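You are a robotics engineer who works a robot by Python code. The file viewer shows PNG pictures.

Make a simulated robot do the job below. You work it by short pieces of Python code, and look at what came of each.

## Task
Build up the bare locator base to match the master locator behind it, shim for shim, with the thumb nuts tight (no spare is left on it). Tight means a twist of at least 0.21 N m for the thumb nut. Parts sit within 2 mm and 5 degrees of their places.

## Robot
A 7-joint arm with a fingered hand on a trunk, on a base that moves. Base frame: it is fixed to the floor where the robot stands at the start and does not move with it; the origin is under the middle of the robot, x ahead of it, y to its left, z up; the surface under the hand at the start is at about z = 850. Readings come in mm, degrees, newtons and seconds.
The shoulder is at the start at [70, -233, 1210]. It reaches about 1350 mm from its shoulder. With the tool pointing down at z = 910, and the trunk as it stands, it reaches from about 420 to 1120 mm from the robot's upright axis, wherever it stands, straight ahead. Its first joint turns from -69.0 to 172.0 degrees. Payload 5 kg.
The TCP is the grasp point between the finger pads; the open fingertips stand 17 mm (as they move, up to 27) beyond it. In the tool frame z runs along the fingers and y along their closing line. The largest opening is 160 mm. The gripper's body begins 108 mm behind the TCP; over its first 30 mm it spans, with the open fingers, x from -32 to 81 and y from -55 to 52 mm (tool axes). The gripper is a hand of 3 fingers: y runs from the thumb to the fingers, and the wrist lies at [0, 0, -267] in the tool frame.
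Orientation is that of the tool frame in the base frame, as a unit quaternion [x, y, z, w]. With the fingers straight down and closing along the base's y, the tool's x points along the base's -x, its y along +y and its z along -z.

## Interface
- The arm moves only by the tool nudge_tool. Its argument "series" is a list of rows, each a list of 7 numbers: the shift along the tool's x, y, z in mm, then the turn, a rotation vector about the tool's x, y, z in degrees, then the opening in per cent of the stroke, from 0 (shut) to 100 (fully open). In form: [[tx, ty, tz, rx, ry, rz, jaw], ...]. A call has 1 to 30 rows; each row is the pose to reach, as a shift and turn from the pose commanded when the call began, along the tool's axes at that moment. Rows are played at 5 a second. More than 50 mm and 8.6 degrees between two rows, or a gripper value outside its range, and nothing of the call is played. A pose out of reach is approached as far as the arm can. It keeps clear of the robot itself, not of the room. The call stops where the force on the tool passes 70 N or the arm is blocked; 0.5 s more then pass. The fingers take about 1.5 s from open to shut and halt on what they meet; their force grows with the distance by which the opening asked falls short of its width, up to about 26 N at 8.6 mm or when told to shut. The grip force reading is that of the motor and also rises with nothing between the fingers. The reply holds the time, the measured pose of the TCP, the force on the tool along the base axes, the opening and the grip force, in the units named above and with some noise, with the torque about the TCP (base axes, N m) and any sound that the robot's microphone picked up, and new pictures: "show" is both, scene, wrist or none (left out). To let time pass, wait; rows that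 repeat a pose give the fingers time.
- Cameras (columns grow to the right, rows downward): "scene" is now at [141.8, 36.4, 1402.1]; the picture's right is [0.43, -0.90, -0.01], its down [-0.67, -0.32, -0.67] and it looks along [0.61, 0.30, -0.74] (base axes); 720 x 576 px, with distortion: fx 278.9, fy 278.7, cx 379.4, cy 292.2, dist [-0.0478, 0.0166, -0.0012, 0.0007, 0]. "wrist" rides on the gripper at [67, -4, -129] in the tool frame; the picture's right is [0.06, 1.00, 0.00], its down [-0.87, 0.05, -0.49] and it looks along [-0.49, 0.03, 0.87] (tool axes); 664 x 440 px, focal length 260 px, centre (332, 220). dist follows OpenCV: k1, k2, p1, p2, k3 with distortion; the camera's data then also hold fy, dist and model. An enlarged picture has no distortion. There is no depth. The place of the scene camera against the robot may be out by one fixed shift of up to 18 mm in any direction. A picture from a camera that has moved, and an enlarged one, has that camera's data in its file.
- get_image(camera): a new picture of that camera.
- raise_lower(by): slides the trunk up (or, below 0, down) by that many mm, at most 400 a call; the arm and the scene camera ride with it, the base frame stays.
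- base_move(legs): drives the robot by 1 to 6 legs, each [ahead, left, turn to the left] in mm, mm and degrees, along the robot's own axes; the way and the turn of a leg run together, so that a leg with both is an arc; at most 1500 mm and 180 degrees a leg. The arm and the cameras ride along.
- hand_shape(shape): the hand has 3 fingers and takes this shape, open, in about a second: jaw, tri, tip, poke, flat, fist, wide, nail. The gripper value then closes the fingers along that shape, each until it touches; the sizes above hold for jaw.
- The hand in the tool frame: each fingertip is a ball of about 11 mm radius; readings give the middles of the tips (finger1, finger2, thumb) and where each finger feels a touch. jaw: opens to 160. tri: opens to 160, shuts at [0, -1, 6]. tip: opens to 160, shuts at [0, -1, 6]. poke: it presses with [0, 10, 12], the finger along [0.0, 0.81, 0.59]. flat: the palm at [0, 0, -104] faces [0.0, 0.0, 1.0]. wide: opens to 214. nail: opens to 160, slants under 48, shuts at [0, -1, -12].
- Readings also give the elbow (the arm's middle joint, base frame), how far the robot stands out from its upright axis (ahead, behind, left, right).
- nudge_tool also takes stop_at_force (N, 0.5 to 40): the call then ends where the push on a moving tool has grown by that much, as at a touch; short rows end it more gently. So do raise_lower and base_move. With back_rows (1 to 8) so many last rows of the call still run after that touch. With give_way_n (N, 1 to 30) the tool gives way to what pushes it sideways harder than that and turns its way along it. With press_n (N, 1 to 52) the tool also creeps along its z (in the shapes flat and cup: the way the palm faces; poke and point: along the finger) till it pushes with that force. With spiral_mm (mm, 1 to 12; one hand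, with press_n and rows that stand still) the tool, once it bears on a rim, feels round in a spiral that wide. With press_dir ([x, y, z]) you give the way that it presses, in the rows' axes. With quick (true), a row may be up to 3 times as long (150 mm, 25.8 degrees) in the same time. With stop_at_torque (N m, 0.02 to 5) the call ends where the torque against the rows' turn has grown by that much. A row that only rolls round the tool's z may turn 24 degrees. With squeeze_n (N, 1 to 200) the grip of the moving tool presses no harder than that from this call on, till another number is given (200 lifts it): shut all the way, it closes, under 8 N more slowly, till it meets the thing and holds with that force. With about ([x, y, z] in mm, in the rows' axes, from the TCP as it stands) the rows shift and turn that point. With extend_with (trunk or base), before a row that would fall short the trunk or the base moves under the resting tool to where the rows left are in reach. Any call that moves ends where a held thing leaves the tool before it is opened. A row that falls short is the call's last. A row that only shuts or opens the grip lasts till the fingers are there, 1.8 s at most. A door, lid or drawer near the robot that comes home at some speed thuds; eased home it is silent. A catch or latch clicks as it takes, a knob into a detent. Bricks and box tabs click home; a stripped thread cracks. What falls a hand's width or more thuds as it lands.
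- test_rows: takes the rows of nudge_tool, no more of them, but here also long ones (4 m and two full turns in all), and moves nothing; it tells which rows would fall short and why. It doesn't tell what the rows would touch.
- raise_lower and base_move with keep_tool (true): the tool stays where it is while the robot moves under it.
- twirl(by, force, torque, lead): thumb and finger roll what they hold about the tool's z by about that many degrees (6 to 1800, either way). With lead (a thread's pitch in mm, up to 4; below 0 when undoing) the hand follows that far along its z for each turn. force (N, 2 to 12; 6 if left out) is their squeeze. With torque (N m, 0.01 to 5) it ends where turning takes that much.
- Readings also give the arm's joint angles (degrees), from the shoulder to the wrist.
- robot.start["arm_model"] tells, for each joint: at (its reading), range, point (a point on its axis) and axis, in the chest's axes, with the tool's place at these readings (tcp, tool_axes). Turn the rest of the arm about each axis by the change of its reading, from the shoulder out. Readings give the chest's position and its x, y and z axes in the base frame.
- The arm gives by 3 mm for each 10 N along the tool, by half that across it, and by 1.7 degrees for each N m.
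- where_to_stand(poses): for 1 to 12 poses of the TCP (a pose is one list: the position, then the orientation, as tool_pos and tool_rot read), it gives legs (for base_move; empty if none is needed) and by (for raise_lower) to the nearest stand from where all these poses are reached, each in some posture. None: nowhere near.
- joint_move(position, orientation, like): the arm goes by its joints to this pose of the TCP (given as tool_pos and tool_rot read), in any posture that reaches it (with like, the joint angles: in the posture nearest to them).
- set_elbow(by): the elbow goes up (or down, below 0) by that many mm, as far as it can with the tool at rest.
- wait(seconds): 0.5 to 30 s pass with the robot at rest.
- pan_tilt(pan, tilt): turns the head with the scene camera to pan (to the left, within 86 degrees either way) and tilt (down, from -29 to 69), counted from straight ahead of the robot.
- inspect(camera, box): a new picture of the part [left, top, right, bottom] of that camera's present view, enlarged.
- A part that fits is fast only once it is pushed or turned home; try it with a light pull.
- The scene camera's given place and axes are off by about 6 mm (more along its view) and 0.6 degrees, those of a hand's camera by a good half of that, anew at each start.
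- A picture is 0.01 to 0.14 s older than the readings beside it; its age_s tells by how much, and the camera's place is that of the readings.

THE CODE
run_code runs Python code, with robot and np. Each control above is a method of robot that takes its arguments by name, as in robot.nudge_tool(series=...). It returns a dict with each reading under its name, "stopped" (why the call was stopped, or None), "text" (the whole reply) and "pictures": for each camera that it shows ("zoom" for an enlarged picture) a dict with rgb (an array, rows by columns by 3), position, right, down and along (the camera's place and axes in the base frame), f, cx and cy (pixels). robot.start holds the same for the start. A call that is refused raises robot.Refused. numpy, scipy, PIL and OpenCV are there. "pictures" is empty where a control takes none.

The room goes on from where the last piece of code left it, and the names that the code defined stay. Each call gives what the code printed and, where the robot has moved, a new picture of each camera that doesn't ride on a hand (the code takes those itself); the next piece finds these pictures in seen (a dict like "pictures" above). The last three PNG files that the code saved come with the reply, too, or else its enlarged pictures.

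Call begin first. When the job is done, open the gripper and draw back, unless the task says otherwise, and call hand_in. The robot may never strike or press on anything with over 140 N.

Request:
begin()

```text
The code runs in /workdir/runs/start0.
clock: 0.0
tool_pos: [676.4, -158.3, 1142.4]
tool_rot: [0.0, 1.0, 0.001, 0.0]
wrist_force: [-0.6, 0.1, -0.4]
wrist_torque: [0.02, -0.01, -0.03]
opening: 159.9
gripper_force: 0.0
shape: jaw
fingertips: [[15.2, 89.8, 6.9], [-15.4, 90.7, 7.3], [-0.5, -92.0, 5.1]]
joint angles: [130.3, 34.8, -108.6, 111.4, -83.7, 32.1, 73.0]
elbow: [447.6, -521.1, 1515.7]
trunk travel left (down, up): [-600.0, 340.0]
robot x, y, heading: [-2.9, -0.1, 0.2]
stands out: [737.0, 280.0, 280.0, 619.0]
chest position: [5.8, -4.9, 1210.2]
chest axes: [[1.0, 0.0, -0.0041], [0.0, 1.0, 0.0035], [0.0041, -0.0035, 1.0]]
head pan, tilt: [25.7, 47.4]
at 0 s; pictures: scene
```

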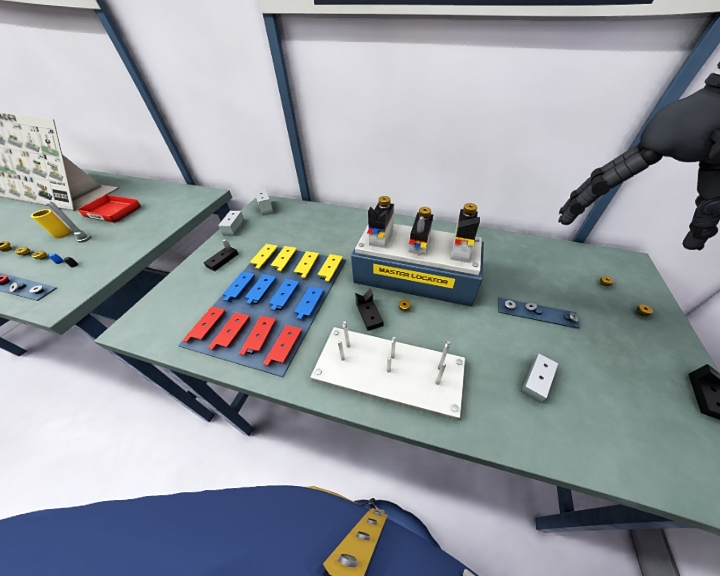

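```python
from PIL import Image
import cv2, json
print({k:v for k,v in robot.start.items() if k not in('pictures',)})
def save(p,name):
    Image.fromarray(p['rgb']).save(name)
r=robot.inspect(camera='scene',box=[340,180,500,310])
print(r.keys()); print(r['text'])
p=r['pictures']['zoom']; print({k:v for k,v in p.items() if k!='rgb'}, p['rgb'].shape)
save(p,'a.png')
r=robot.inspect(camera='scene',box=[170,180,360,390]);save(r['pictures']['zoom'],'b.png')
r=robot.inspect(camera='scene',box=[300,270,480,430]);save(r['pictures']['zoom'],'c.png')
```

```text
{'stopped': None, 'text': 'clock: 0.0\ntool_pos: [676.4, -158.3, 1142.4]\ntool_rot: [0.0, 1.0, 0.001, 0.0]\nwrist_force: [-0.6, 0.1, -0.4]\nwrist_torque: [0.02, -0.01, -0.03]\nopening: 159.9\ngripper_force: 0.0\nshape: jaw\nfingertips: [[15.2, 89.8, 6.9], [-15.4, 90.7, 7.3], [-0.5, -92.0, 5.1]]\njoint angles: [130.3, 34.8, -108.6, 111.4, -83.7, 32.1, 73.0]\nelbow: [447.6, -521.1, 1515.7]\ntrunk travel left (down, up): [-600.0, 340.0]\nrobot x, y, heading: [-2.9, -0.1, 0.2]\nstands out: [737.0, 280.0, 280.0, 619.0]\nchest position: [5.8, -4.9, 1210.2]\nchest axes: [[1.0, 0.0, -0.0041], [0.0, 1.0, 0.0035], [0.0041, -0.0035, 1.0]]\nhead pan, tilt: [25.7, 47.4]', 'clock': 0.0, 'tool_pos': [676.4, -158.3, 1142.4], 'tool_rot': [0.0, 1.0, 0.001, 0.0], 'wrist_force': [-0.6, 0.1, -0.4], 'wrist_torque': [0.02, -0.01, -0.03], 'opening': 159.9, 'gripper_force': 0.0, 'shape': 'jaw', 'fingertips': [[15.2, 89.8, 6.9], [-15.4, 90.7, 7.3], [-0.5, -92.0, 5.1]], 'joint angles': [130.3, 34.8, -108.6, 111.4, -83.7, 32.1, 73.0], 'elbow': [447.6, -521.1, 1515.7], 'trunk travel left (down, up)': [-600.0, 340.0], 'robot x, y, heading': [-2.9, -0.1, 0.2], 'stands out': [737.0, 280.0, 280.0, 619.0], 'chest position': [5.8, -4.9, 1210.2], 'chest axes':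 [[1.0, 0.0, -0.0041], [0.0, 1.0, 0.0035], [0.0041, -0.0035, 1.0]], 'head pan, tilt': [25.7, 47.4], 'arm_model': {'at': [130.35, 34.8, -108.57, 111.43, -83.71, 32.06, 72.97], 'range': [[-66.0, 170.0], [-23.0, 147.0], [-147.0, 147.0], [2.0, 144.0], [-84.0, 84.0], [-115.0, 115.0], [-172.0, 172.0]], 'point': [[65.0, -141.0, 1.3], [65.0, -228.9, 1.6], [170.1, -324.8, 92.0], [438.5, -519.0, 306.8], [616.3, -132.6, 286.4], [664.7, -147.8, 207.0], [665.1, -148.1, 152.0]], 'axis': [[0.0, -1.0, 0.0035], [0.6505, -0.0027, -0.7595], [0.6236, -0.5689, 0.5362], [-0.4786, 0.2645, 0.8372], [0.8063, -0.245, 0.5383], [0.293, 0.9561, -0.0037], [0.0074, -0.0061, -1.0]], 'slides': [False, False, False, False, False, False, False], 'tcp': [666.7, -149.4, -59.7], 'tool_axes': [[-1.0, 0.0001, -0.0074], [0.0001, 1.0, -0.0061], [0.0074, -0.0061, -1.0]]}}
dict_keys(['stopped', 'text', '4.39 times; it has an f, cx and cy of its own', 'pictures'])
4.39 times; it has an f, cx and cy of its own
{'position': array([ 141.8,   36.4, 1402.1]), 'right': array([ 0.4333, -0.9013, -0.005 ]), 'down': array([-0.6665, -0.3167, -0.6749]), 'along': array([ 0.6066,  0.2957, -0.7379]), 'f': 1224.6, 'cx': 178.9, 'cy': 499.2, 'age_s': 0.039} (579, 720, 3)
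at 0 s; pictures: a.png, b.png, c.png
```

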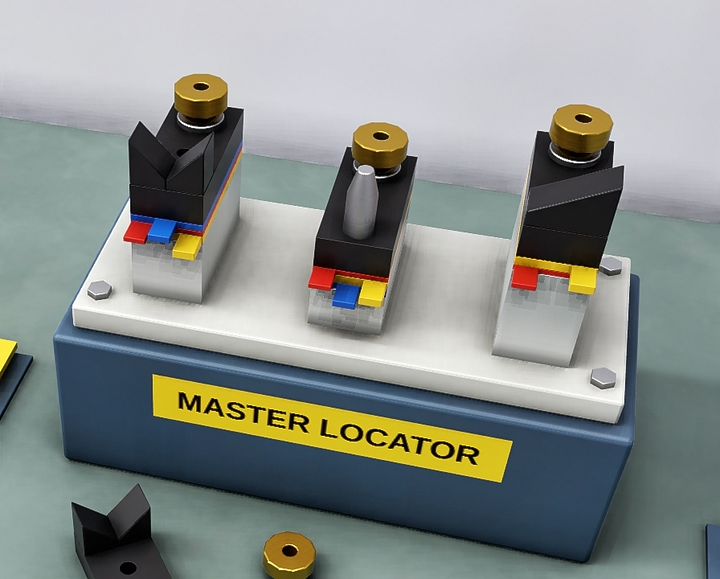

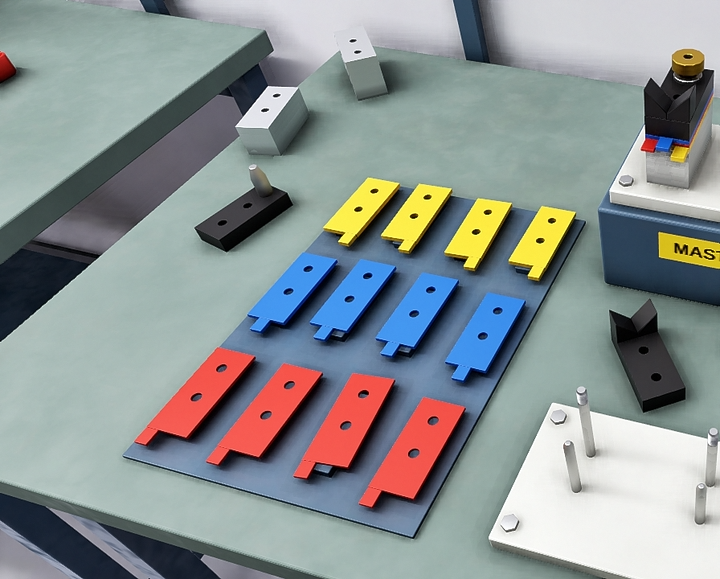

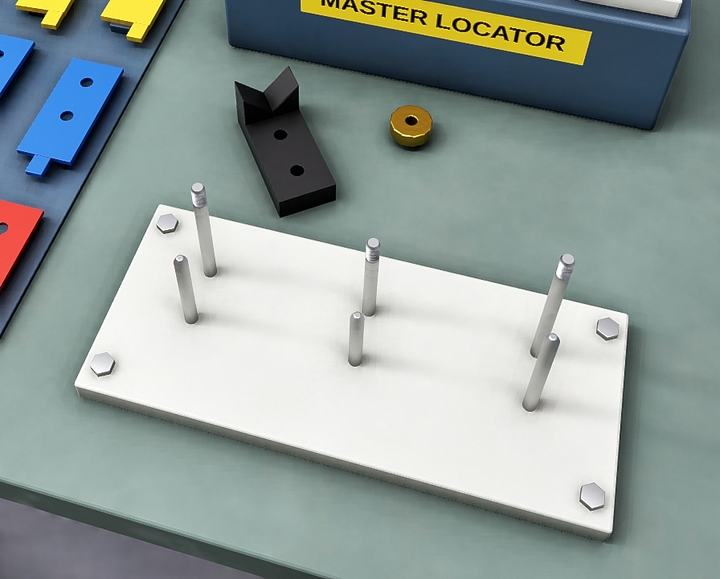

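```python
r=robot.inspect(camera='scene',box=[480,250,720,442]);save(r['pictures']['zoom'],'a.png')
r=robot.inspect(camera='scene',box=[355,185,455,265]);save(r['pictures']['zoom'],'b.png')
r=robot.get_image(camera='wrist');save(r['pictures']['wrist'],'c.png'); print({k:v for k,v in r['pictures']['wrist'].items() if k!='rgb'})
```

```text
{'position': array([ 610.7, -162.6, 1270.2]), 'right': array([-0.0631,  0.998 ,  0.0016]), 'down': array([0.8696, 0.0542, 0.4909]), 'along': array([ 0.4898,  0.0324, -0.8712]), 'f': 259.6, 'cx': 332.0, 'cy': 220.0, 'age_s': 0.035}
at 0 s; pictures: a.png, b.png, c.png
```

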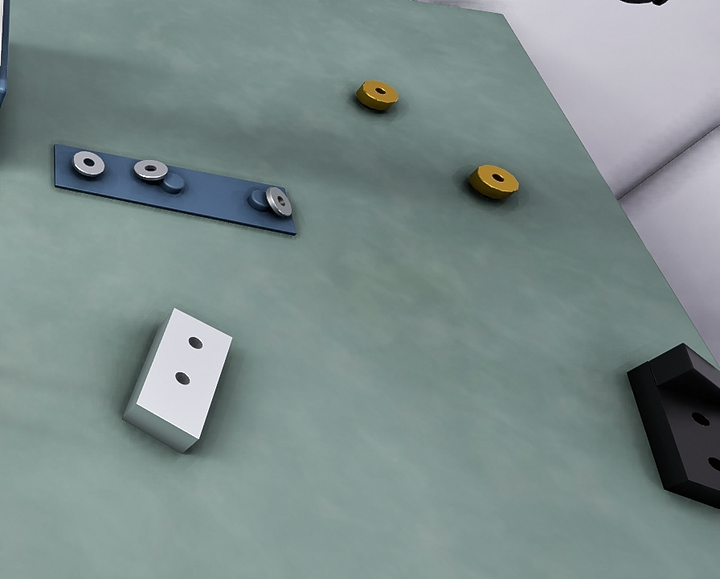

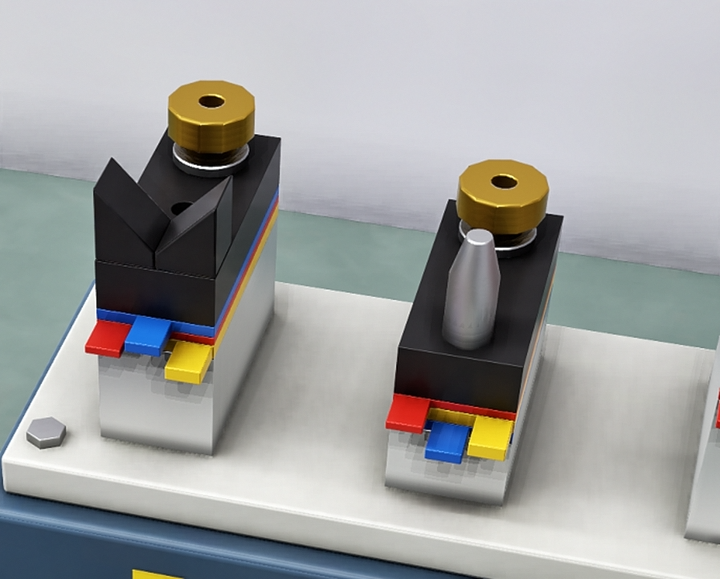

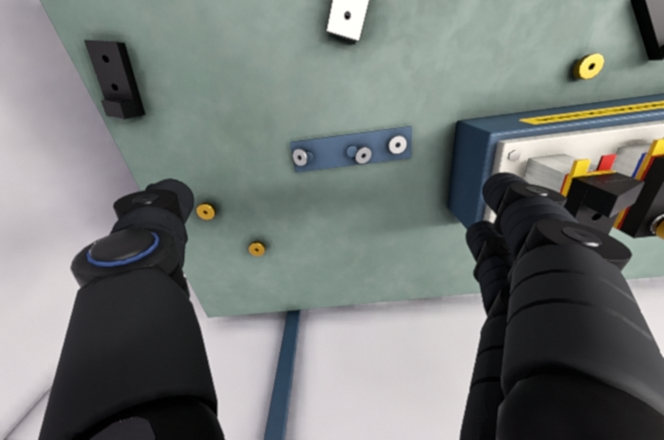

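```python
import time
r=robot.inspect(camera='scene',box=[485,285,595,345]);save(r['pictures']['zoom'],'a.png')
r=robot.inspect(camera='scene',box=[405,190,505,270]);save(r['pictures']['zoom'],'b.png')
r=robot.inspect(camera='wrist',box=[280,105,420,195]);save(r['pictures']['zoom'],'c.png'); print(r['text'],{k:v for k,v in r['pictures']['zoom'].items() if k!='rgb'})
```

```text
4.74 times; it has an f, cx and cy of its own {'position': array([ 610.7, -162.6, 1270.2]), 'right': array([-0.0631,  0.998 ,  0.0016]), 'down': array([0.8696, 0.0542, 0.4909]), 'along': array([ 0.4898,  0.0324, -0.8712]), 'f': 1231.0, 'cx': 246.6, 'cy': 552.0, 'age_s': 0.035}
at 0 s; pictures: a.png, b.png, c.png
```

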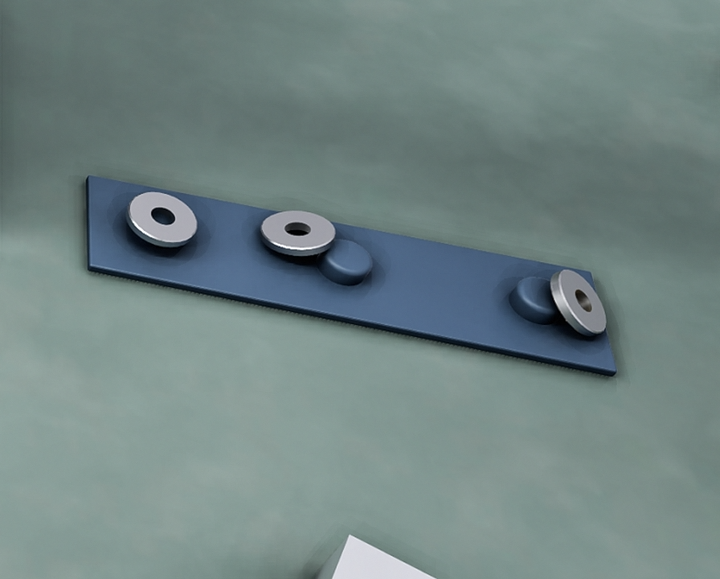

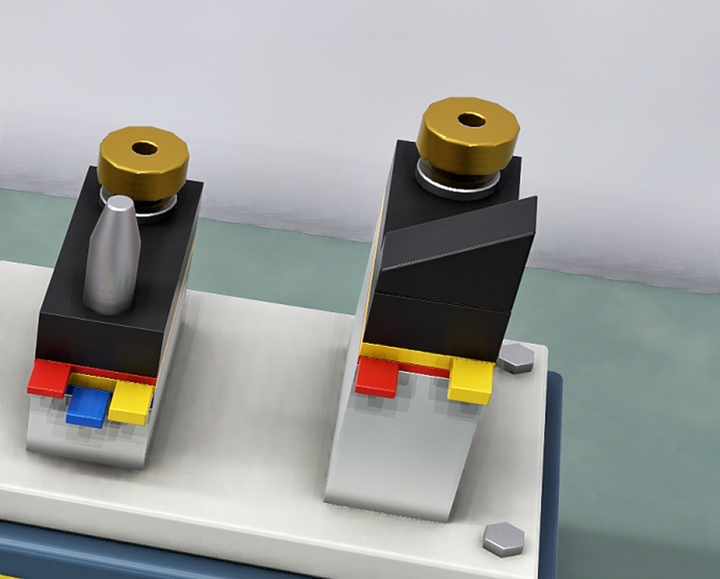

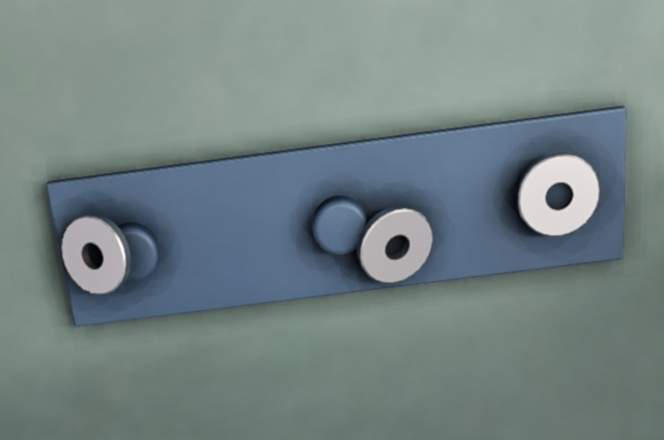

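```python
from scipy.spatial.transform import Rotation as Rot
from scipy.optimize import least_squares
import pickle
np.set_printoptions(precision=2,suppress=True,linewidth=160)
def ray(p,u,v):
    if 'dist' in p and p['dist'] is not None:
        K=np.array([[p['f'],0,p['cx']],[0,p.get('fy',p['f']),p['cy']],[0,0,1]])
        x,y=cv2.undistortPoints(np.array([[[u,v]]],float),K,np.array(p['dist']))[0,0]
    else:
        x,y=(u-p['cx'])/p['f'],(v-p['cy'])/p['f']
    d=np.array(p['along'])+x*np.array(p['right'])+y*np.array(p['down'])
    return np.array(p['position'],float),d/np.linalg.norm(d)
def onz(p,u,v,z):
    o,d=ray(p,u,v); return o+d*(z-o[2])/d[2]
def proj(p,X):
    X=np.array(X,float)-p['position']
    z=X@p['along']
    return np.stack([p['cx']+p['f']*(X@p['right'])/z,p['cy']+p['f']*(X@p['down'])/z],-1)
sc=robot.get_image(camera='scene')['pictures']['scene']
print({k:v for k,v in sc.items() if k!='rgb'})
for n,(u,v,z) in dict(baseFL=(311,375,862),baseFR=(461,417,862),baseBL=(335,327,862),baseBR=(466,357,862),pinL=(342,359,862),studL=(348,346,862),pinM=(389,371,862),studM=(392,357,862),pinR=(438,383,862),studR=(440,368,862),
  masterFL=(353,283,850),masterFR=(473,305,850),riserR=(541,372,880),wedge=(712,390,865),nut1=(404,304,862),nut2=(607,279,862),nut3=(645,309,862),w1=(510,304,860),w2=(532,306,858),w3=(573,316,858),vee=(370,314,865),pinloc=(220,259,865),ris2=(231,218,875),ris3=(263,197,890),
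  r1=(204,324,860),r4=(283,343,860),b1=(240,285,860),b4=(309,302,860),y1=(264,255,860),y4=(330,266,860),tabFL=(95,340,850),tabFR=(719,530,850),tabBR=(648,253,850),tabBL=(258,194,850)).items():
    print(n,onz(sc,u,v,z))
```

```text
{'position': array([ 141.8,   36.4, 1402.1]), 'right': array([ 0.43, -0.9 , -0.01]), 'down': array([-0.67, -0.32, -0.67]), 'along': array([ 0.61,  0.3 , -0.74]), 'f': 278.9, 'cx': 379.4, 'cy': 292.2, 'fy': 278.7, 'dist': array([-0.05,  0.02, -0.  ,  0.  ,  0.  ]), 'model': 'radial', 'age_s': 0.039}
baseFL [314.22 280.14 862.  ]
baseFR [365.02 -23.09 862.  ]
baseBL [440.23 299.28 862.  ]
baseBR [494.31   0.14 862.  ]
pinL [374.54 241.02 862.  ]
studL [408.46 245.57 862.  ]
pinM [392.85 137.83 862.  ]
studM [425.68 145.56 862.  ]
pinR [411.34  36.96 862.  ]
studR [445.14  43.46 862.  ]
masterFL [595.41 338.66 850.  ]
masterFR [658.82  20.02 850.  ]
riserR [ 513.33 -146.18  880.  ]
wedge [ 628.38 -468.04  865.  ]
nut1 [576.02 179.19 862.  ]
nut2 [ 902.96 -300.18  862.  ]
nut3 [ 821.99 -381.7   862.  ]
w1 [693.34 -64.94 860.  ]
w2 [ 712.7  -117.76  858.  ]
w3 [ 722.63 -214.81  858.  ]
vee [508.55 241.11 865.  ]
pinloc [499.53 740.78 865.  ]
ris2 [668.18 864.18 875.  ]
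ris3 [807.89 837.58 890.  ]
r1 [309.07 593.82 860.  ]
r4 [351.64 383.97 860.  ]
b1 [447.29 610.2  860.  ]
b4 [479.14 401.97 860.  ]
y1 [574.8  636.97 860.  ]
y4 [618.67 427.18 860.  ]
tabFL [160.56 807.48 850.  ]
tabFR [ 374.22 -419.51  850.  ]
tabBR [1109.48 -435.93  850.  ]
tabBL [870.36 936.14 850.  ]
at 0 s; pictures: none, as the robot has not moved
```

```python
r=robot.pan_tilt(pan=85,tilt=50);save(r['pictures']['scene'],'a.png')
r=robot.pan_tilt(pan=-85,tilt=50);save(r['pictures']['scene'],'b.png')
r=robot.pan_tilt(pan=0,tilt=40)
print(r['text'])
```

```text
clock: 6.7
tool_pos: [676.5, -158.2, 1142.3]
tool_rot: [0.0, 1.0, 0.001, -0.001]
wrist_force: [0.2, -1.1, -0.4]
wrist_torque: [0.01, 0.0, 0.02]
opening: 159.9
gripper_force: 0.0
shape: jaw
fingertips: [[15.2, 89.8, 6.9], [-15.4, 90.7, 7.3], [-0.5, -92.0, 5.1]]
joint angles: [130.3, 34.8, -108.5, 111.4, -83.7, 32.1, 72.9]
elbow: [442.2, -524.5, 1510.1]
trunk travel left (down, up): [-600.0, 340.0]
robot x, y, heading: [-2.9, -0.1, 0.2]
stands out: [737.0, 280.0, 280.0, 619.0]
chest position: [5.8, -4.9, 1210.2]
chest axes: [[1.0, 0.0, -0.0041], [0.0, 1.0, 0.0036], [0.0041, -0.0036, 1.0]]
head pan, tilt: [0.1, 40.0]
at 7 s; pictures: scene, a.png, b.png
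```

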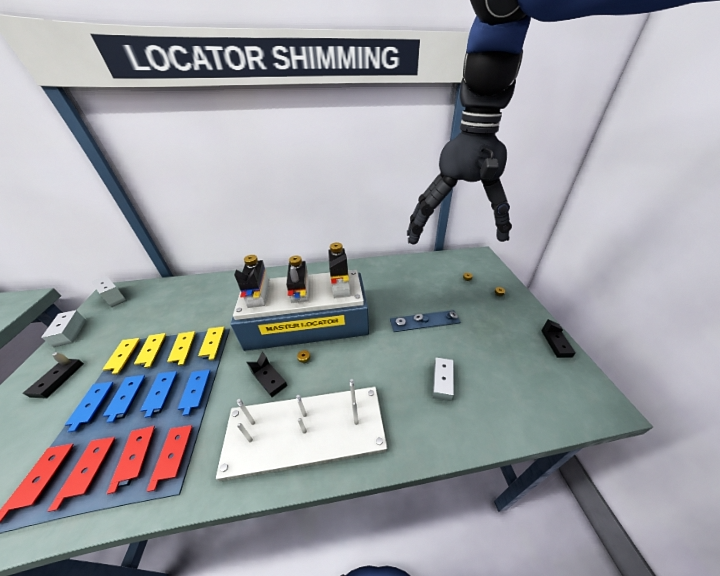

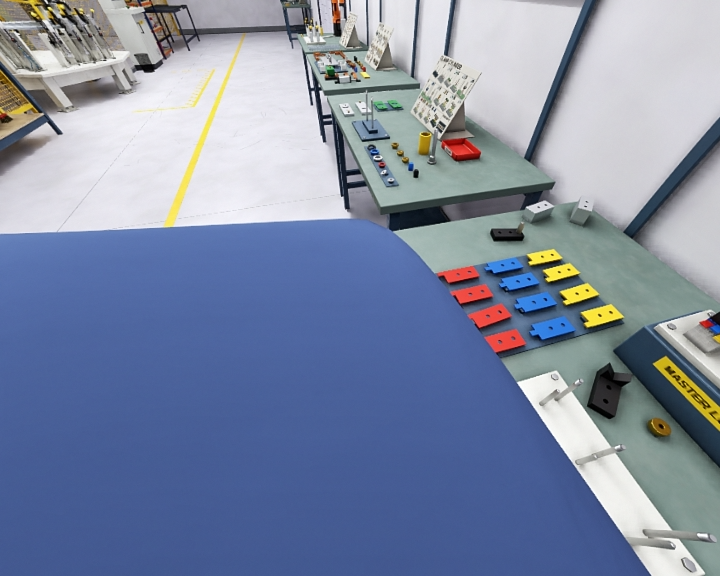

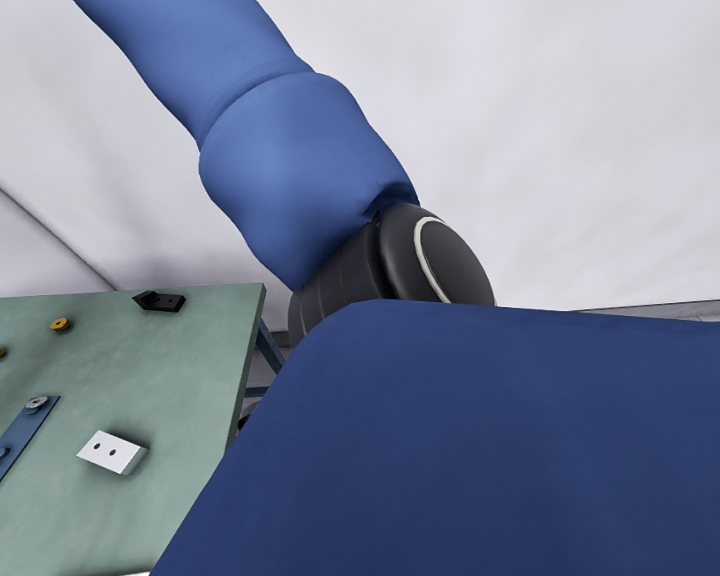

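```python
AM=robot.start['arm_model']
q0=np.array(AM['at']);PT=np.array(AM['point']);AX=np.array(AM['axis']);AX/=np.linalg.norm(AX,axis=1)[:,None]
LIM=np.array(AM['range']);TCP0=np.array(AM['tcp']);TA=np.array(AM['tool_axes']).T
def fk(q,full=False):
    R=np.eye(3);t=np.zeros(3);pts=[]
    for i in range(7):
        pts.append(R@PT[i]+t)
        Ri=Rot.from_rotvec(AX[i]*np.radians(q[i]-q0[i])).as_matrix()
        t=R@(PT[i]-Ri@PT[i])+t; R=R@Ri
    if full: return R@TCP0+t,R@TA,np.array(pts)
    return R@TCP0+t,R@TA
def Rdown(yaw):
    return Rot.from_euler('z',yaw,degrees=True).as_matrix()@np.diag([-1.,1,-1])
def ik(p,R,qi):
    mid=LIM.mean(1);half=(LIM[:,1]-LIM[:,0])/2
    def f(q):
        a,B=fk(q)
        return np.r_[(a-p),Rot.from_matrix(B@R.T).as_rotvec()*500,2*((q-mid)/half)**4]
    s=least_squares(f,np.clip(qi,LIM[:,0]+.1,LIM[:,1]-.1),bounds=(LIM[:,0],LIM[:,1]))
    return s.x,np.linalg.norm(s.fun[:6]),np.min(np.minimum(s.x-LIM[:,0],LIM[:,1]-s.x))
for zrel in (-330,-450):
  for x in (500,600,750,900):
    for y in (-500,-250,0,200):
        q,e,m=ik(np.array([x,y,zrel]),Rdown(0),q0)
        print(zrel,x,y,np.round(q),round(e,1),round(m),np.round(fk(q,True)[2][3]))
```

```text
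-330 500 -500 [ 133.   80. -134.  129.  -84.    5.   47.] 0.0 0 [ 177. -776.   72.]
-330 500 -250 [ 120.   50. -124.  140.  -69.    5.   85.] 0.0 4 [ 407. -640.  176.]
-330 500 0 [ 116.   19. -115.  133.  -61.    7.  111.] 0.0 11 [ 560. -375.  226.]
-330 500 200 [ 115.   -2. -110.  117.  -60.   13.  118.] 0.0 21 [ 579. -175.  224.]
-330 600 -500 [ 125.   70. -130.  117.  -78.    7.   44.] 0.0 6 [ 260. -746.  110.]
-330 600 -250 [ 118.   47. -124.  127.  -69.    8.   76.] 0.0 15 [ 434. -616.  177.]
-330 600 0 [ 115.   20. -117.  121.  -62.   11.   98.] 0.0 22 [ 562. -385.  216.]
-330 600 200 [ 113.   -0. -113.  106.  -61.   16.  106.] 0.0 23 [ 585. -190.  213.]
-330 750 -500 [ 117.   56. -128.   97.  -73.   13.   37.] 0.0 11 [ 375. -679.  138.]
-330 750 -250 [ 115.   39. -124.  106.  -68.   14.   63.] 0.0 16 [ 488. -558.  174.]
-330 750 0 [ 112.   17. -120.  100.  -64.   17.   82.] 0.0 20 [ 577. -359.  196.]
-330 750 200 [ 111.   -2. -117.   86.  -63.   23.   88.] 0.0 21 [ 594. -175.  185.]
-330 900 -500 [ 110.   41. -128.   70.  -72.   22.   27.] 0.0 12 [ 487. -578.  132.]
-330 900 -250 [ 110.   29. -125.   80.  -68.   22.   50.] 0.0 16 [ 549. -470.  157.]
-330 900 0 [ 108.    9. -123.   74.  -66.   26.   65.] 0.0 18 [ 601. -288.  162.]
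-330 900 200 [ 106.  -10. -123.   57.  -67.   33.   68.] 0.0 13 [ 597. -101.  133.]
-450 500 -500 [ 101.   80. -115.  126.  -77.   -7.   44.] 0.0 7 [ 193. -777.   12.]
-450 500 -250 [ 103.   50. -122.  136.  -68.   -9.   81.] 0.0 8 [ 443. -640.   70.]
-450 500 0 [ 103.   17. -119.  129.  -63.   -5.  107.] 0.0 15 [ 601. -363.  108.]
-450 500 200 [ 102.   -3. -114.  113.  -62.    2.  115.] 0.0 20 [ 614. -162.  105.]
-450 600 -500 [ 104.   71. -120.  114.  -73.   -2.   42.] 0.0 11 [ 278. -749.   37.]
-450 600 -250 [ 103.   47. -121.  123.  -67.   -4.   73.] 0.0 17 [ 465. -618.   76.]
-450 600 0 [ 103.   19. -119.  117.  -63.    0.   95.] 0.0 21 [ 598. -379.  105.]
-450 600 200 [ 102.   -1. -115.  103.  -63.    6.  103.] 0.0 21 [ 617. -182.  101.]
-450 750 -500 [ 102.   57. -120.   94.  -70.    5.   36.] 0.0 14 [ 392. -684.   54.]
-450 750 -250 [ 102.   40. -120.  102.  -66.    4.   61.] 0.0 18 [ 512. -562.   78.]
-450 750 0 [ 101.   17. -119.   97.  -63.    8.   79.] 0.0 21 [ 605. -359.   92.]
-450 750 200 [ 100.   -2. -117.   82.  -64.   13.   85.] 0.0 20 [ 619. -172.   80.]
-450 900 -500 [  98.   42. -121.   67.  -69.   15.   26.] 0.0 15 [ 500. -583.   46.]
-450 900 -250 [  99.   29. -120.   77.  -66.   14.   48.] 0.0 18 [ 568. -475.   64.]
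-450 900 0 [  98.   10. -120.   71.  -65.   17.   63.] 0.0 19 [ 621. -290.   65.]
-450 900 200 [  95.  -10. -120.   52.  -68.   23.   65.] 0.0 13 [611. -99.  36.]
at 7 s; pictures: none, as the robot has not moved
```

```python
ST={'r':None,'jaw':100.0}
def upd(r):
    if 'tool_pos' in r: ST['r']=r
    return r
def pose(r=None):
    r=r or ST['r']
    return np.array(r['tool_pos'],float),Rot.from_quat(r['tool_rot']).as_matrix()
def yawof(R): # heading of the tool's -x
    return np.degrees(np.arctan2(-R[1,0],-R[0,0]))
def brief(r=None):
    r=r or ST['r'];p,R=pose(r)
    print('t=%.0f'%r['clock'],'pos',p,'yaw %.1f'%yawof(R),'z-axis',np.round(R[:,2],3).tolist(),'F',r['wrist_force'],'open',r['opening'],'gf',r['gripper_force'],'stop',r['stopped'])
def rows_to(p1,R1,jaw,step=40,astep=7,p0=None,R0=None,nmin=1):
    if p0 is None: p0,R0=pose()
    d=R0.T@(np.array(p1,float)-p0); rv=np.degrees(Rot.from_matrix(R0.T@R1).as_rotvec())
    n=int(max(nmin,np.ceil(np.linalg.norm(d)/step),np.ceil(np.linalg.norm(rv)/astep)))
    return [list(map(float,np.r_[d*k/n,rv*k/n,jaw])) for k in range(1,n+1)]
def move(p1,R1=None,jaw=None,step=40,astep=7,hold=0,**kw):
    if jaw is None: jaw=ST['jaw']
    ST['jaw']=jaw
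    if R1 is None: R1=pose()[1]
    while True:
        rows=rows_to(p1,R1,jaw,step,astep)
        if len(rows)+hold<=30:
            r=upd(robot.nudge_tool(series=rows+[rows[-1]]*hold,**kw));break
        r=upd(robot.nudge_tool(series=rows[:25],**kw))
        if r['stopped']: break
    if r['stopped']: print('STOP:',r['stopped'])
    return r
r=upd(robot.base_move(legs=[[-245,0,0],[0,148,0],[0,0,9.6]]))
print(r['text'])
r=upd(robot.pan_tilt(pan=0,tilt=42))
```

```text
clock: 10.4
tool_pos: [447.1, 103.3, 1142.8]
tool_rot: [-0.083, 0.997, 0.0, -0.001]
wrist_force: [-0.8, -0.5, 0.2]
wrist_torque: [-0.02, -0.01, 0.0]
opening: 160.0
gripper_force: 0.1
shape: jaw
fingertips: [[15.5, 90.2, 5.3], [-15.5, 90.0, 5.7], [-0.5, -92.0, 5.1]]
joint angles: [130.3, 34.7, -108.5, 111.3, -83.7, 32.1, 72.9]
elbow: [281.2, -298.4, 1512.0]
trunk travel left (down, up): [-600.0, 340.0]
robot x, y, heading: [-247.0, 146.0, 9.3]
stands out: [738.0, 280.0, 280.0, 618.0]
chest position: [-239.9, 143.2, 1210.1]
chest axes: [[0.9862, 0.1653, -0.0044], [-0.1653, 0.9862, 0.0031], [0.0048, -0.0023, 1.0]]
head pan, tilt: [0.1, 40.0]
at 11 s; pictures: scene
```

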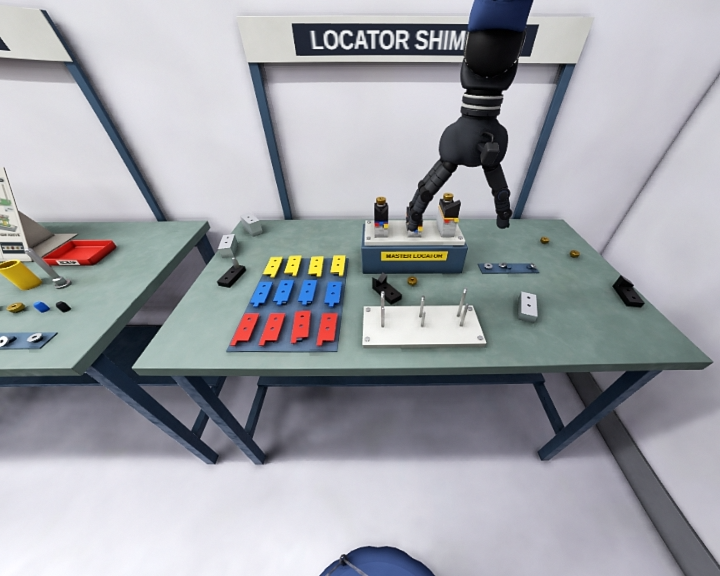

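```python
PICS={}
def wz(box=None,name=None,cam='wrist',key=None):
    if box is None:
        p=robot.get_image(camera=cam)['pictures'][cam]
    else:
        p=robot.inspect(camera=cam,box=[int(round(b)) for b in box])['pictures']['zoom']
    p=dict(p);p['tool']=pose()
    if name: save(p,name)
    if key: PICS[key]=p
    return p
def look(X,half=60,name=None,key=None,cam='wrist',base=None):
    p=base or wz(cam=cam)
    u,v=proj(p,X); H,W=p['rgb'].shape[:2]
    hw=half;hh=half*H/W
    u=np.clip(u,hw,W-hw);v=np.clip(v,hh,H-hh)
    return wz([u-hw,v-hh,u+hw,v+hh],name,cam,key)
r=move([400,140,1100],Rdown(10));brief();print(r['joint angles'])
p=wz(name='a.png',key='v0')
look([660,185,970],110,'b.png','v0m')
look([410,140,880],160,'c.png','v0b')
```

```text
t=13 pos [ 398.7  142.5 1102.6] yaw 9.9 z-axis [-0.004, -0.002, -1.0] F [0.5, -0.4, 0.2] open 160.0 gf 0.0 stop None
[134.5, 30.4, -115.9, 118.4, -70.9, 32.4, 84.2]
at 13 s; pictures: scene, a.png, b.png, c.png
```

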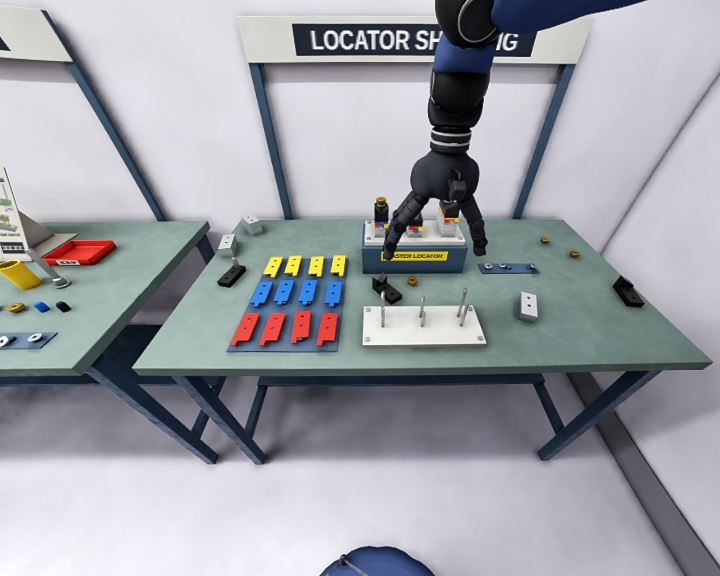

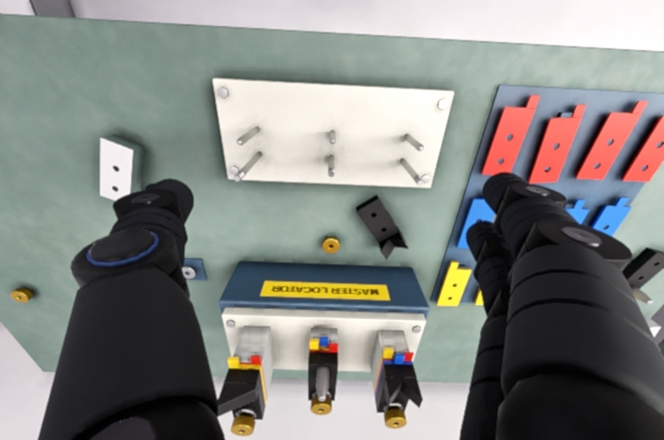

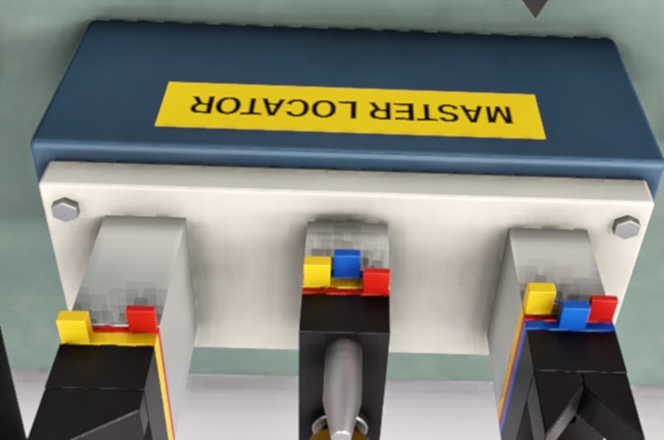

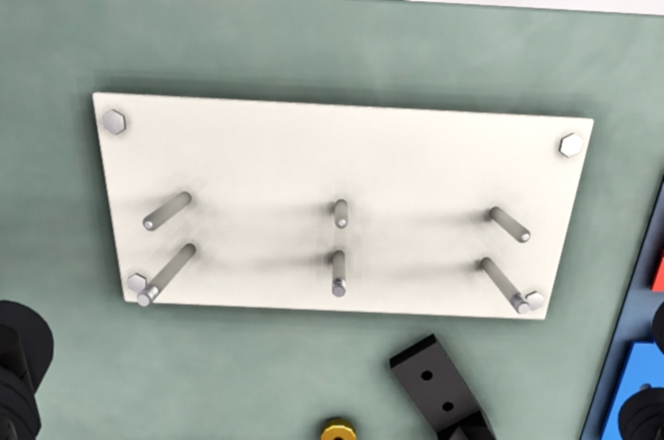

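```python
t=time.time()
a=wz([166,110,332,220]);print(time.time()-t,a['rgb'].shape,a['f'],a['cx'],a['cy'],a['position'],a['along'].tolist())
b=wz([332,110,498,220]);print(b['f'],b['cx'],b['cy'],b['position'],b['along'].tolist())
f=wz();print(f['f'],f['cx'],f['cy'],f['position'],f['along'].tolist())
for i in range(4):
    r=upd(robot.wait(seconds=0.5));print(r['tool_pos'],r['tool_rot'],r['joint angles'],r['wrist_force']); f=wz(); print('   ',f['position'].tolist(),f['along'].tolist(),f['right'].tolist())
    p,R=pose();print('   ',R.T@(f['position']-p),(R.T@f['along']).round(4).tolist(),(R.T@f['right']).round(4).tolist())
```

```text
0.604445219039917 (440, 664, 3) 1038.2 664.0 440.0 [ 336.   127.1 1230. ] [0.4749, 0.1141, -0.8725]
1038.2 0.0 440.0 [ 336.   127.1 1230. ] [0.4749, 0.1141, -0.8725]
259.6 332.0 220.0 [ 336.   127.1 1230. ] [0.4749, 0.1141, -0.8725]
[398.8, 142.4, 1102.6] [-0.086, 0.996, -0.001, -0.002] [134.5, 30.4, -115.9, 118.4, -70.9, 32.4, 84.2] [-0.1, -0.4, -1.1]
    [336.1, 127.0, 1229.9] [0.475, 0.1141, -0.8725] [-0.2337, 0.9724, -0.0]
    [  64.94   -4.63 -127.02] [-0.4912, 0.0324, 0.8704] [0.0636, 0.9981, -0.0014]
[398.7, 142.4, 1102.6] [-0.086, 0.996, -0.001, -0.002] [134.5, 30.4, -115.9, 118.4, -70.9, 32.4, 84.2] [-0.6, 0.8, -0.3]
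    [336.1, 127.0, 1229.9] [0.475, 0.1141, -0.8725] [-0.2337, 0.9723, -0.0]
    [  64.84   -4.65 -127.02] [-0.4912, 0.0324, 0.8704] [0.0636, 0.998, -0.0014]
[398.8, 142.4, 1102.6] [-0.086, 0.996, -0.001, -0.002] [134.5, 30.4, -115.9, 118.4, -70.9, 32.4, 84.2] [0.1, 0.4, 0.5]
    [336.1, 127.0, 1229.9] [0.475, 0.1141, -0.8725] [-0.2337, 0.9724, -0.0]
    [  64.94   -4.63 -127.02] [-0.4912, 0.0324, 0.8704] [0.0636, 0.9981, -0.0014]
[398.8, 142.4, 1102.6] [-0.086, 0.996, -0.001, -0.002] [134.5, 30.4, -115.9, 118.4, -70.9, 32.4, 84.2] [-0.4, -0.7, 0.0]
    [336.1, 127.0, 1229.9] [0.475, 0.1141, -0.8725] [-0.2337, 0.9724, -0.0]
    [  64.94   -4.63 -127.02] [-0.4912, 0.0324, 0.8704] [0.0636, 0.9981, -0.0014]
at 15 s; pictures: scene, 026_zoom.png, 027_zoom.png
```

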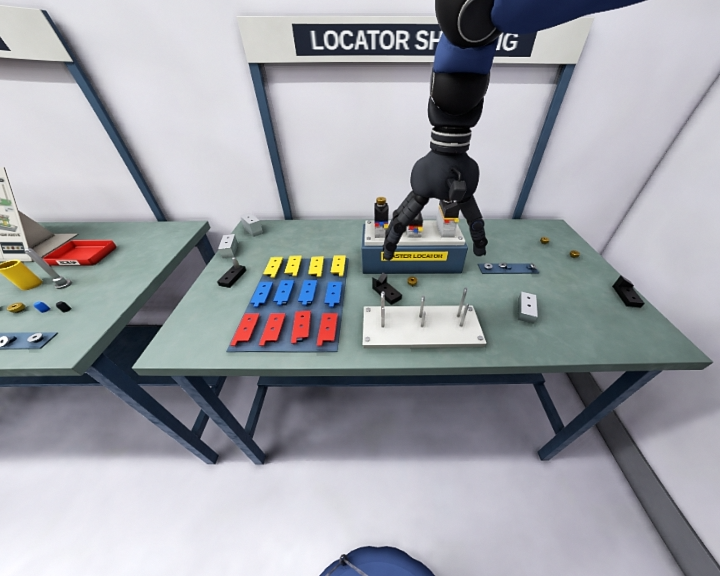

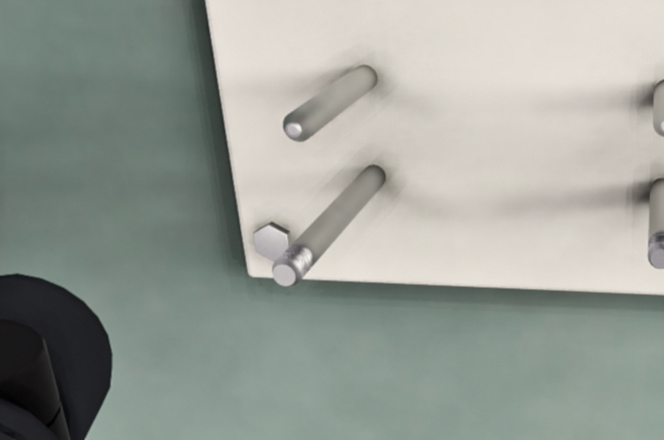

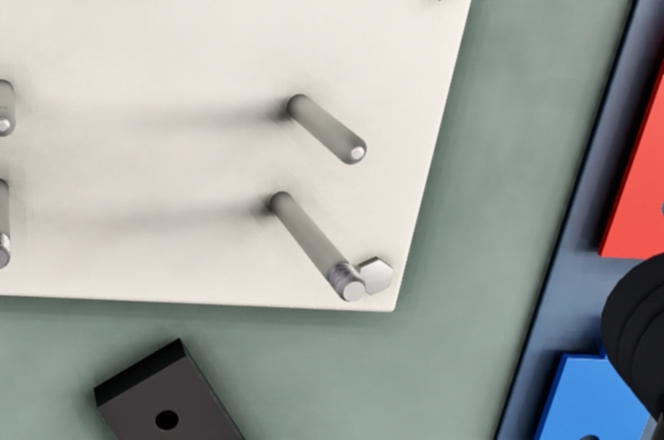

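```python
def mosaic(k=2,key=None,name=None):
    W,H=664//k,440//k
    img=np.zeros((440*k,664*k,3),np.uint8)
    for j in range(k):
        for i in range(k):
            p=wz([i*W,j*H,(i+1)*W,(j+1)*H])
            img[j*440:(j+1)*440,i*664:(i+1)*664]=p['rgb']
            if i==0 and j==0: m=dict(p)
    m['rgb']=img
    if key: PICS[key]=m
    if name: save(m,name)
    return m
def Rt(yaw,pitch=0,roll=0):
    return Rdown(yaw)@Rot.from_euler('yx',[pitch,roll],degrees=True).as_matrix()
upd(robot.hand_shape(shape='wide'))
views=[([400,140,1100],Rt(10)),([380,300,1060],Rt(-15)),([350,420,1020],Rt(10)),([430,380,1080],Rt(10,15)),([420,250,1100],Rt(45)),([400,140,1020],Rt(10,0,10)),([420,20,1060],Rt(40,5)),([450,100,1080],Rt(-20,12,-8))]
for i,(P,R) in enumerate(views):
    r=move(P,R);upd(robot.wait(seconds=0.5));m=mosaic(2,'c%d'%i)
    p,Rm=pose();print(i,p-P,np.degrees(Rot.from_matrix(Rm@R.T).as_rotvec()),'cam in tool',Rm.T@(m['position']-p),(Rm.T@m['along']).round(4).tolist(),r['joint angles'],r['chest position'])
save(PICS['c2'],'a.png');save(PICS['c5'],'b.png')
```

```text
0 [ 1.1 -1.  -1.7] [ 0.01 -0.11 -0.13] cam in tool [  67.93   -6.33 -128.63] [-0.4928, 0.0307, 0.8696] [134.9, 30.8, -116.7, 118.9, -70.2, 31.8, 84.3] [-240.7, 142.4, 1209.7]
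1 [-0.5 -1.7  1.4] [0.24 0.08 0.18] cam in tool [  65.84   -4.45 -127.55] [-0.4907, 0.0295, 0.8708] [127.0, 16.3, -110.1, 112.0, -68.1, 29.4, 119.4] [-240.8, 142.5, 1210.0]
2 [-0.9  0.8 -3.3] [-0.21 -0.25 -0.02] cam in tool [  66.21   -4.46 -129.52] [-0.4899, 0.0282, 0.8713] [124.6, 3.3, -110.2, 105.0, -63.9, 28.5, 101.5] [-241.3, 145.2, 1209.8]
3 [-3.3  1.  -0.9] [0.06 0.13 0.18] cam in tool [  65.79   -5.52 -129.01] [-0.4916, 0.0322, 0.8702] [125.9, 3.8, -117.2, 88.0, -69.8, 51.3, 80.2] [-240.0, 144.6, 1210.8]
4 [1.9 0.1 1.6] [-0.02 -0.26 -0.08] cam in tool [  66.3    -5.69 -128.68] [-0.4896, 0.032, 0.8713] [136.6, 17.5, -121.2, 110.0, -60.8, 35.9, 54.0] [-242.0, 142.5, 1210.1]
5 [-0.1 -0.7  0.9] [-0.04  0.17 -0.11] cam in tool [  65.05   -3.24 -128.8 ] [-0.4919, 0.0321, 0.8701] [133.7, 21.2, -124.8, 119.6, -67.2, 27.3, 88.5] [-241.1, 143.5, 1209.4]
6 [1.  0.  0.6] [0.1  0.04 0.17] cam in tool [  66.81   -5.43 -128.51] [-0.4907, 0.0299, 0.8708] [138.7, 36.4, -129.6, 119.0, -69.7, 32.6, 42.8] [-240.3, 141.7, 1208.2]
7 [ 0.  -0.8 -0.2] [-0.07 -0.05 -0.11] cam in tool [  67.22   -2.73 -126.44] [-0.4917, 0.0293, 0.8703] [129.8, 39.7, -118.4, 111.7, -66.5, 37.3, 102.2] [-240.5, 142.0, 1209.1]
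at 34 s; pictures: scene, a.png, b.png
```

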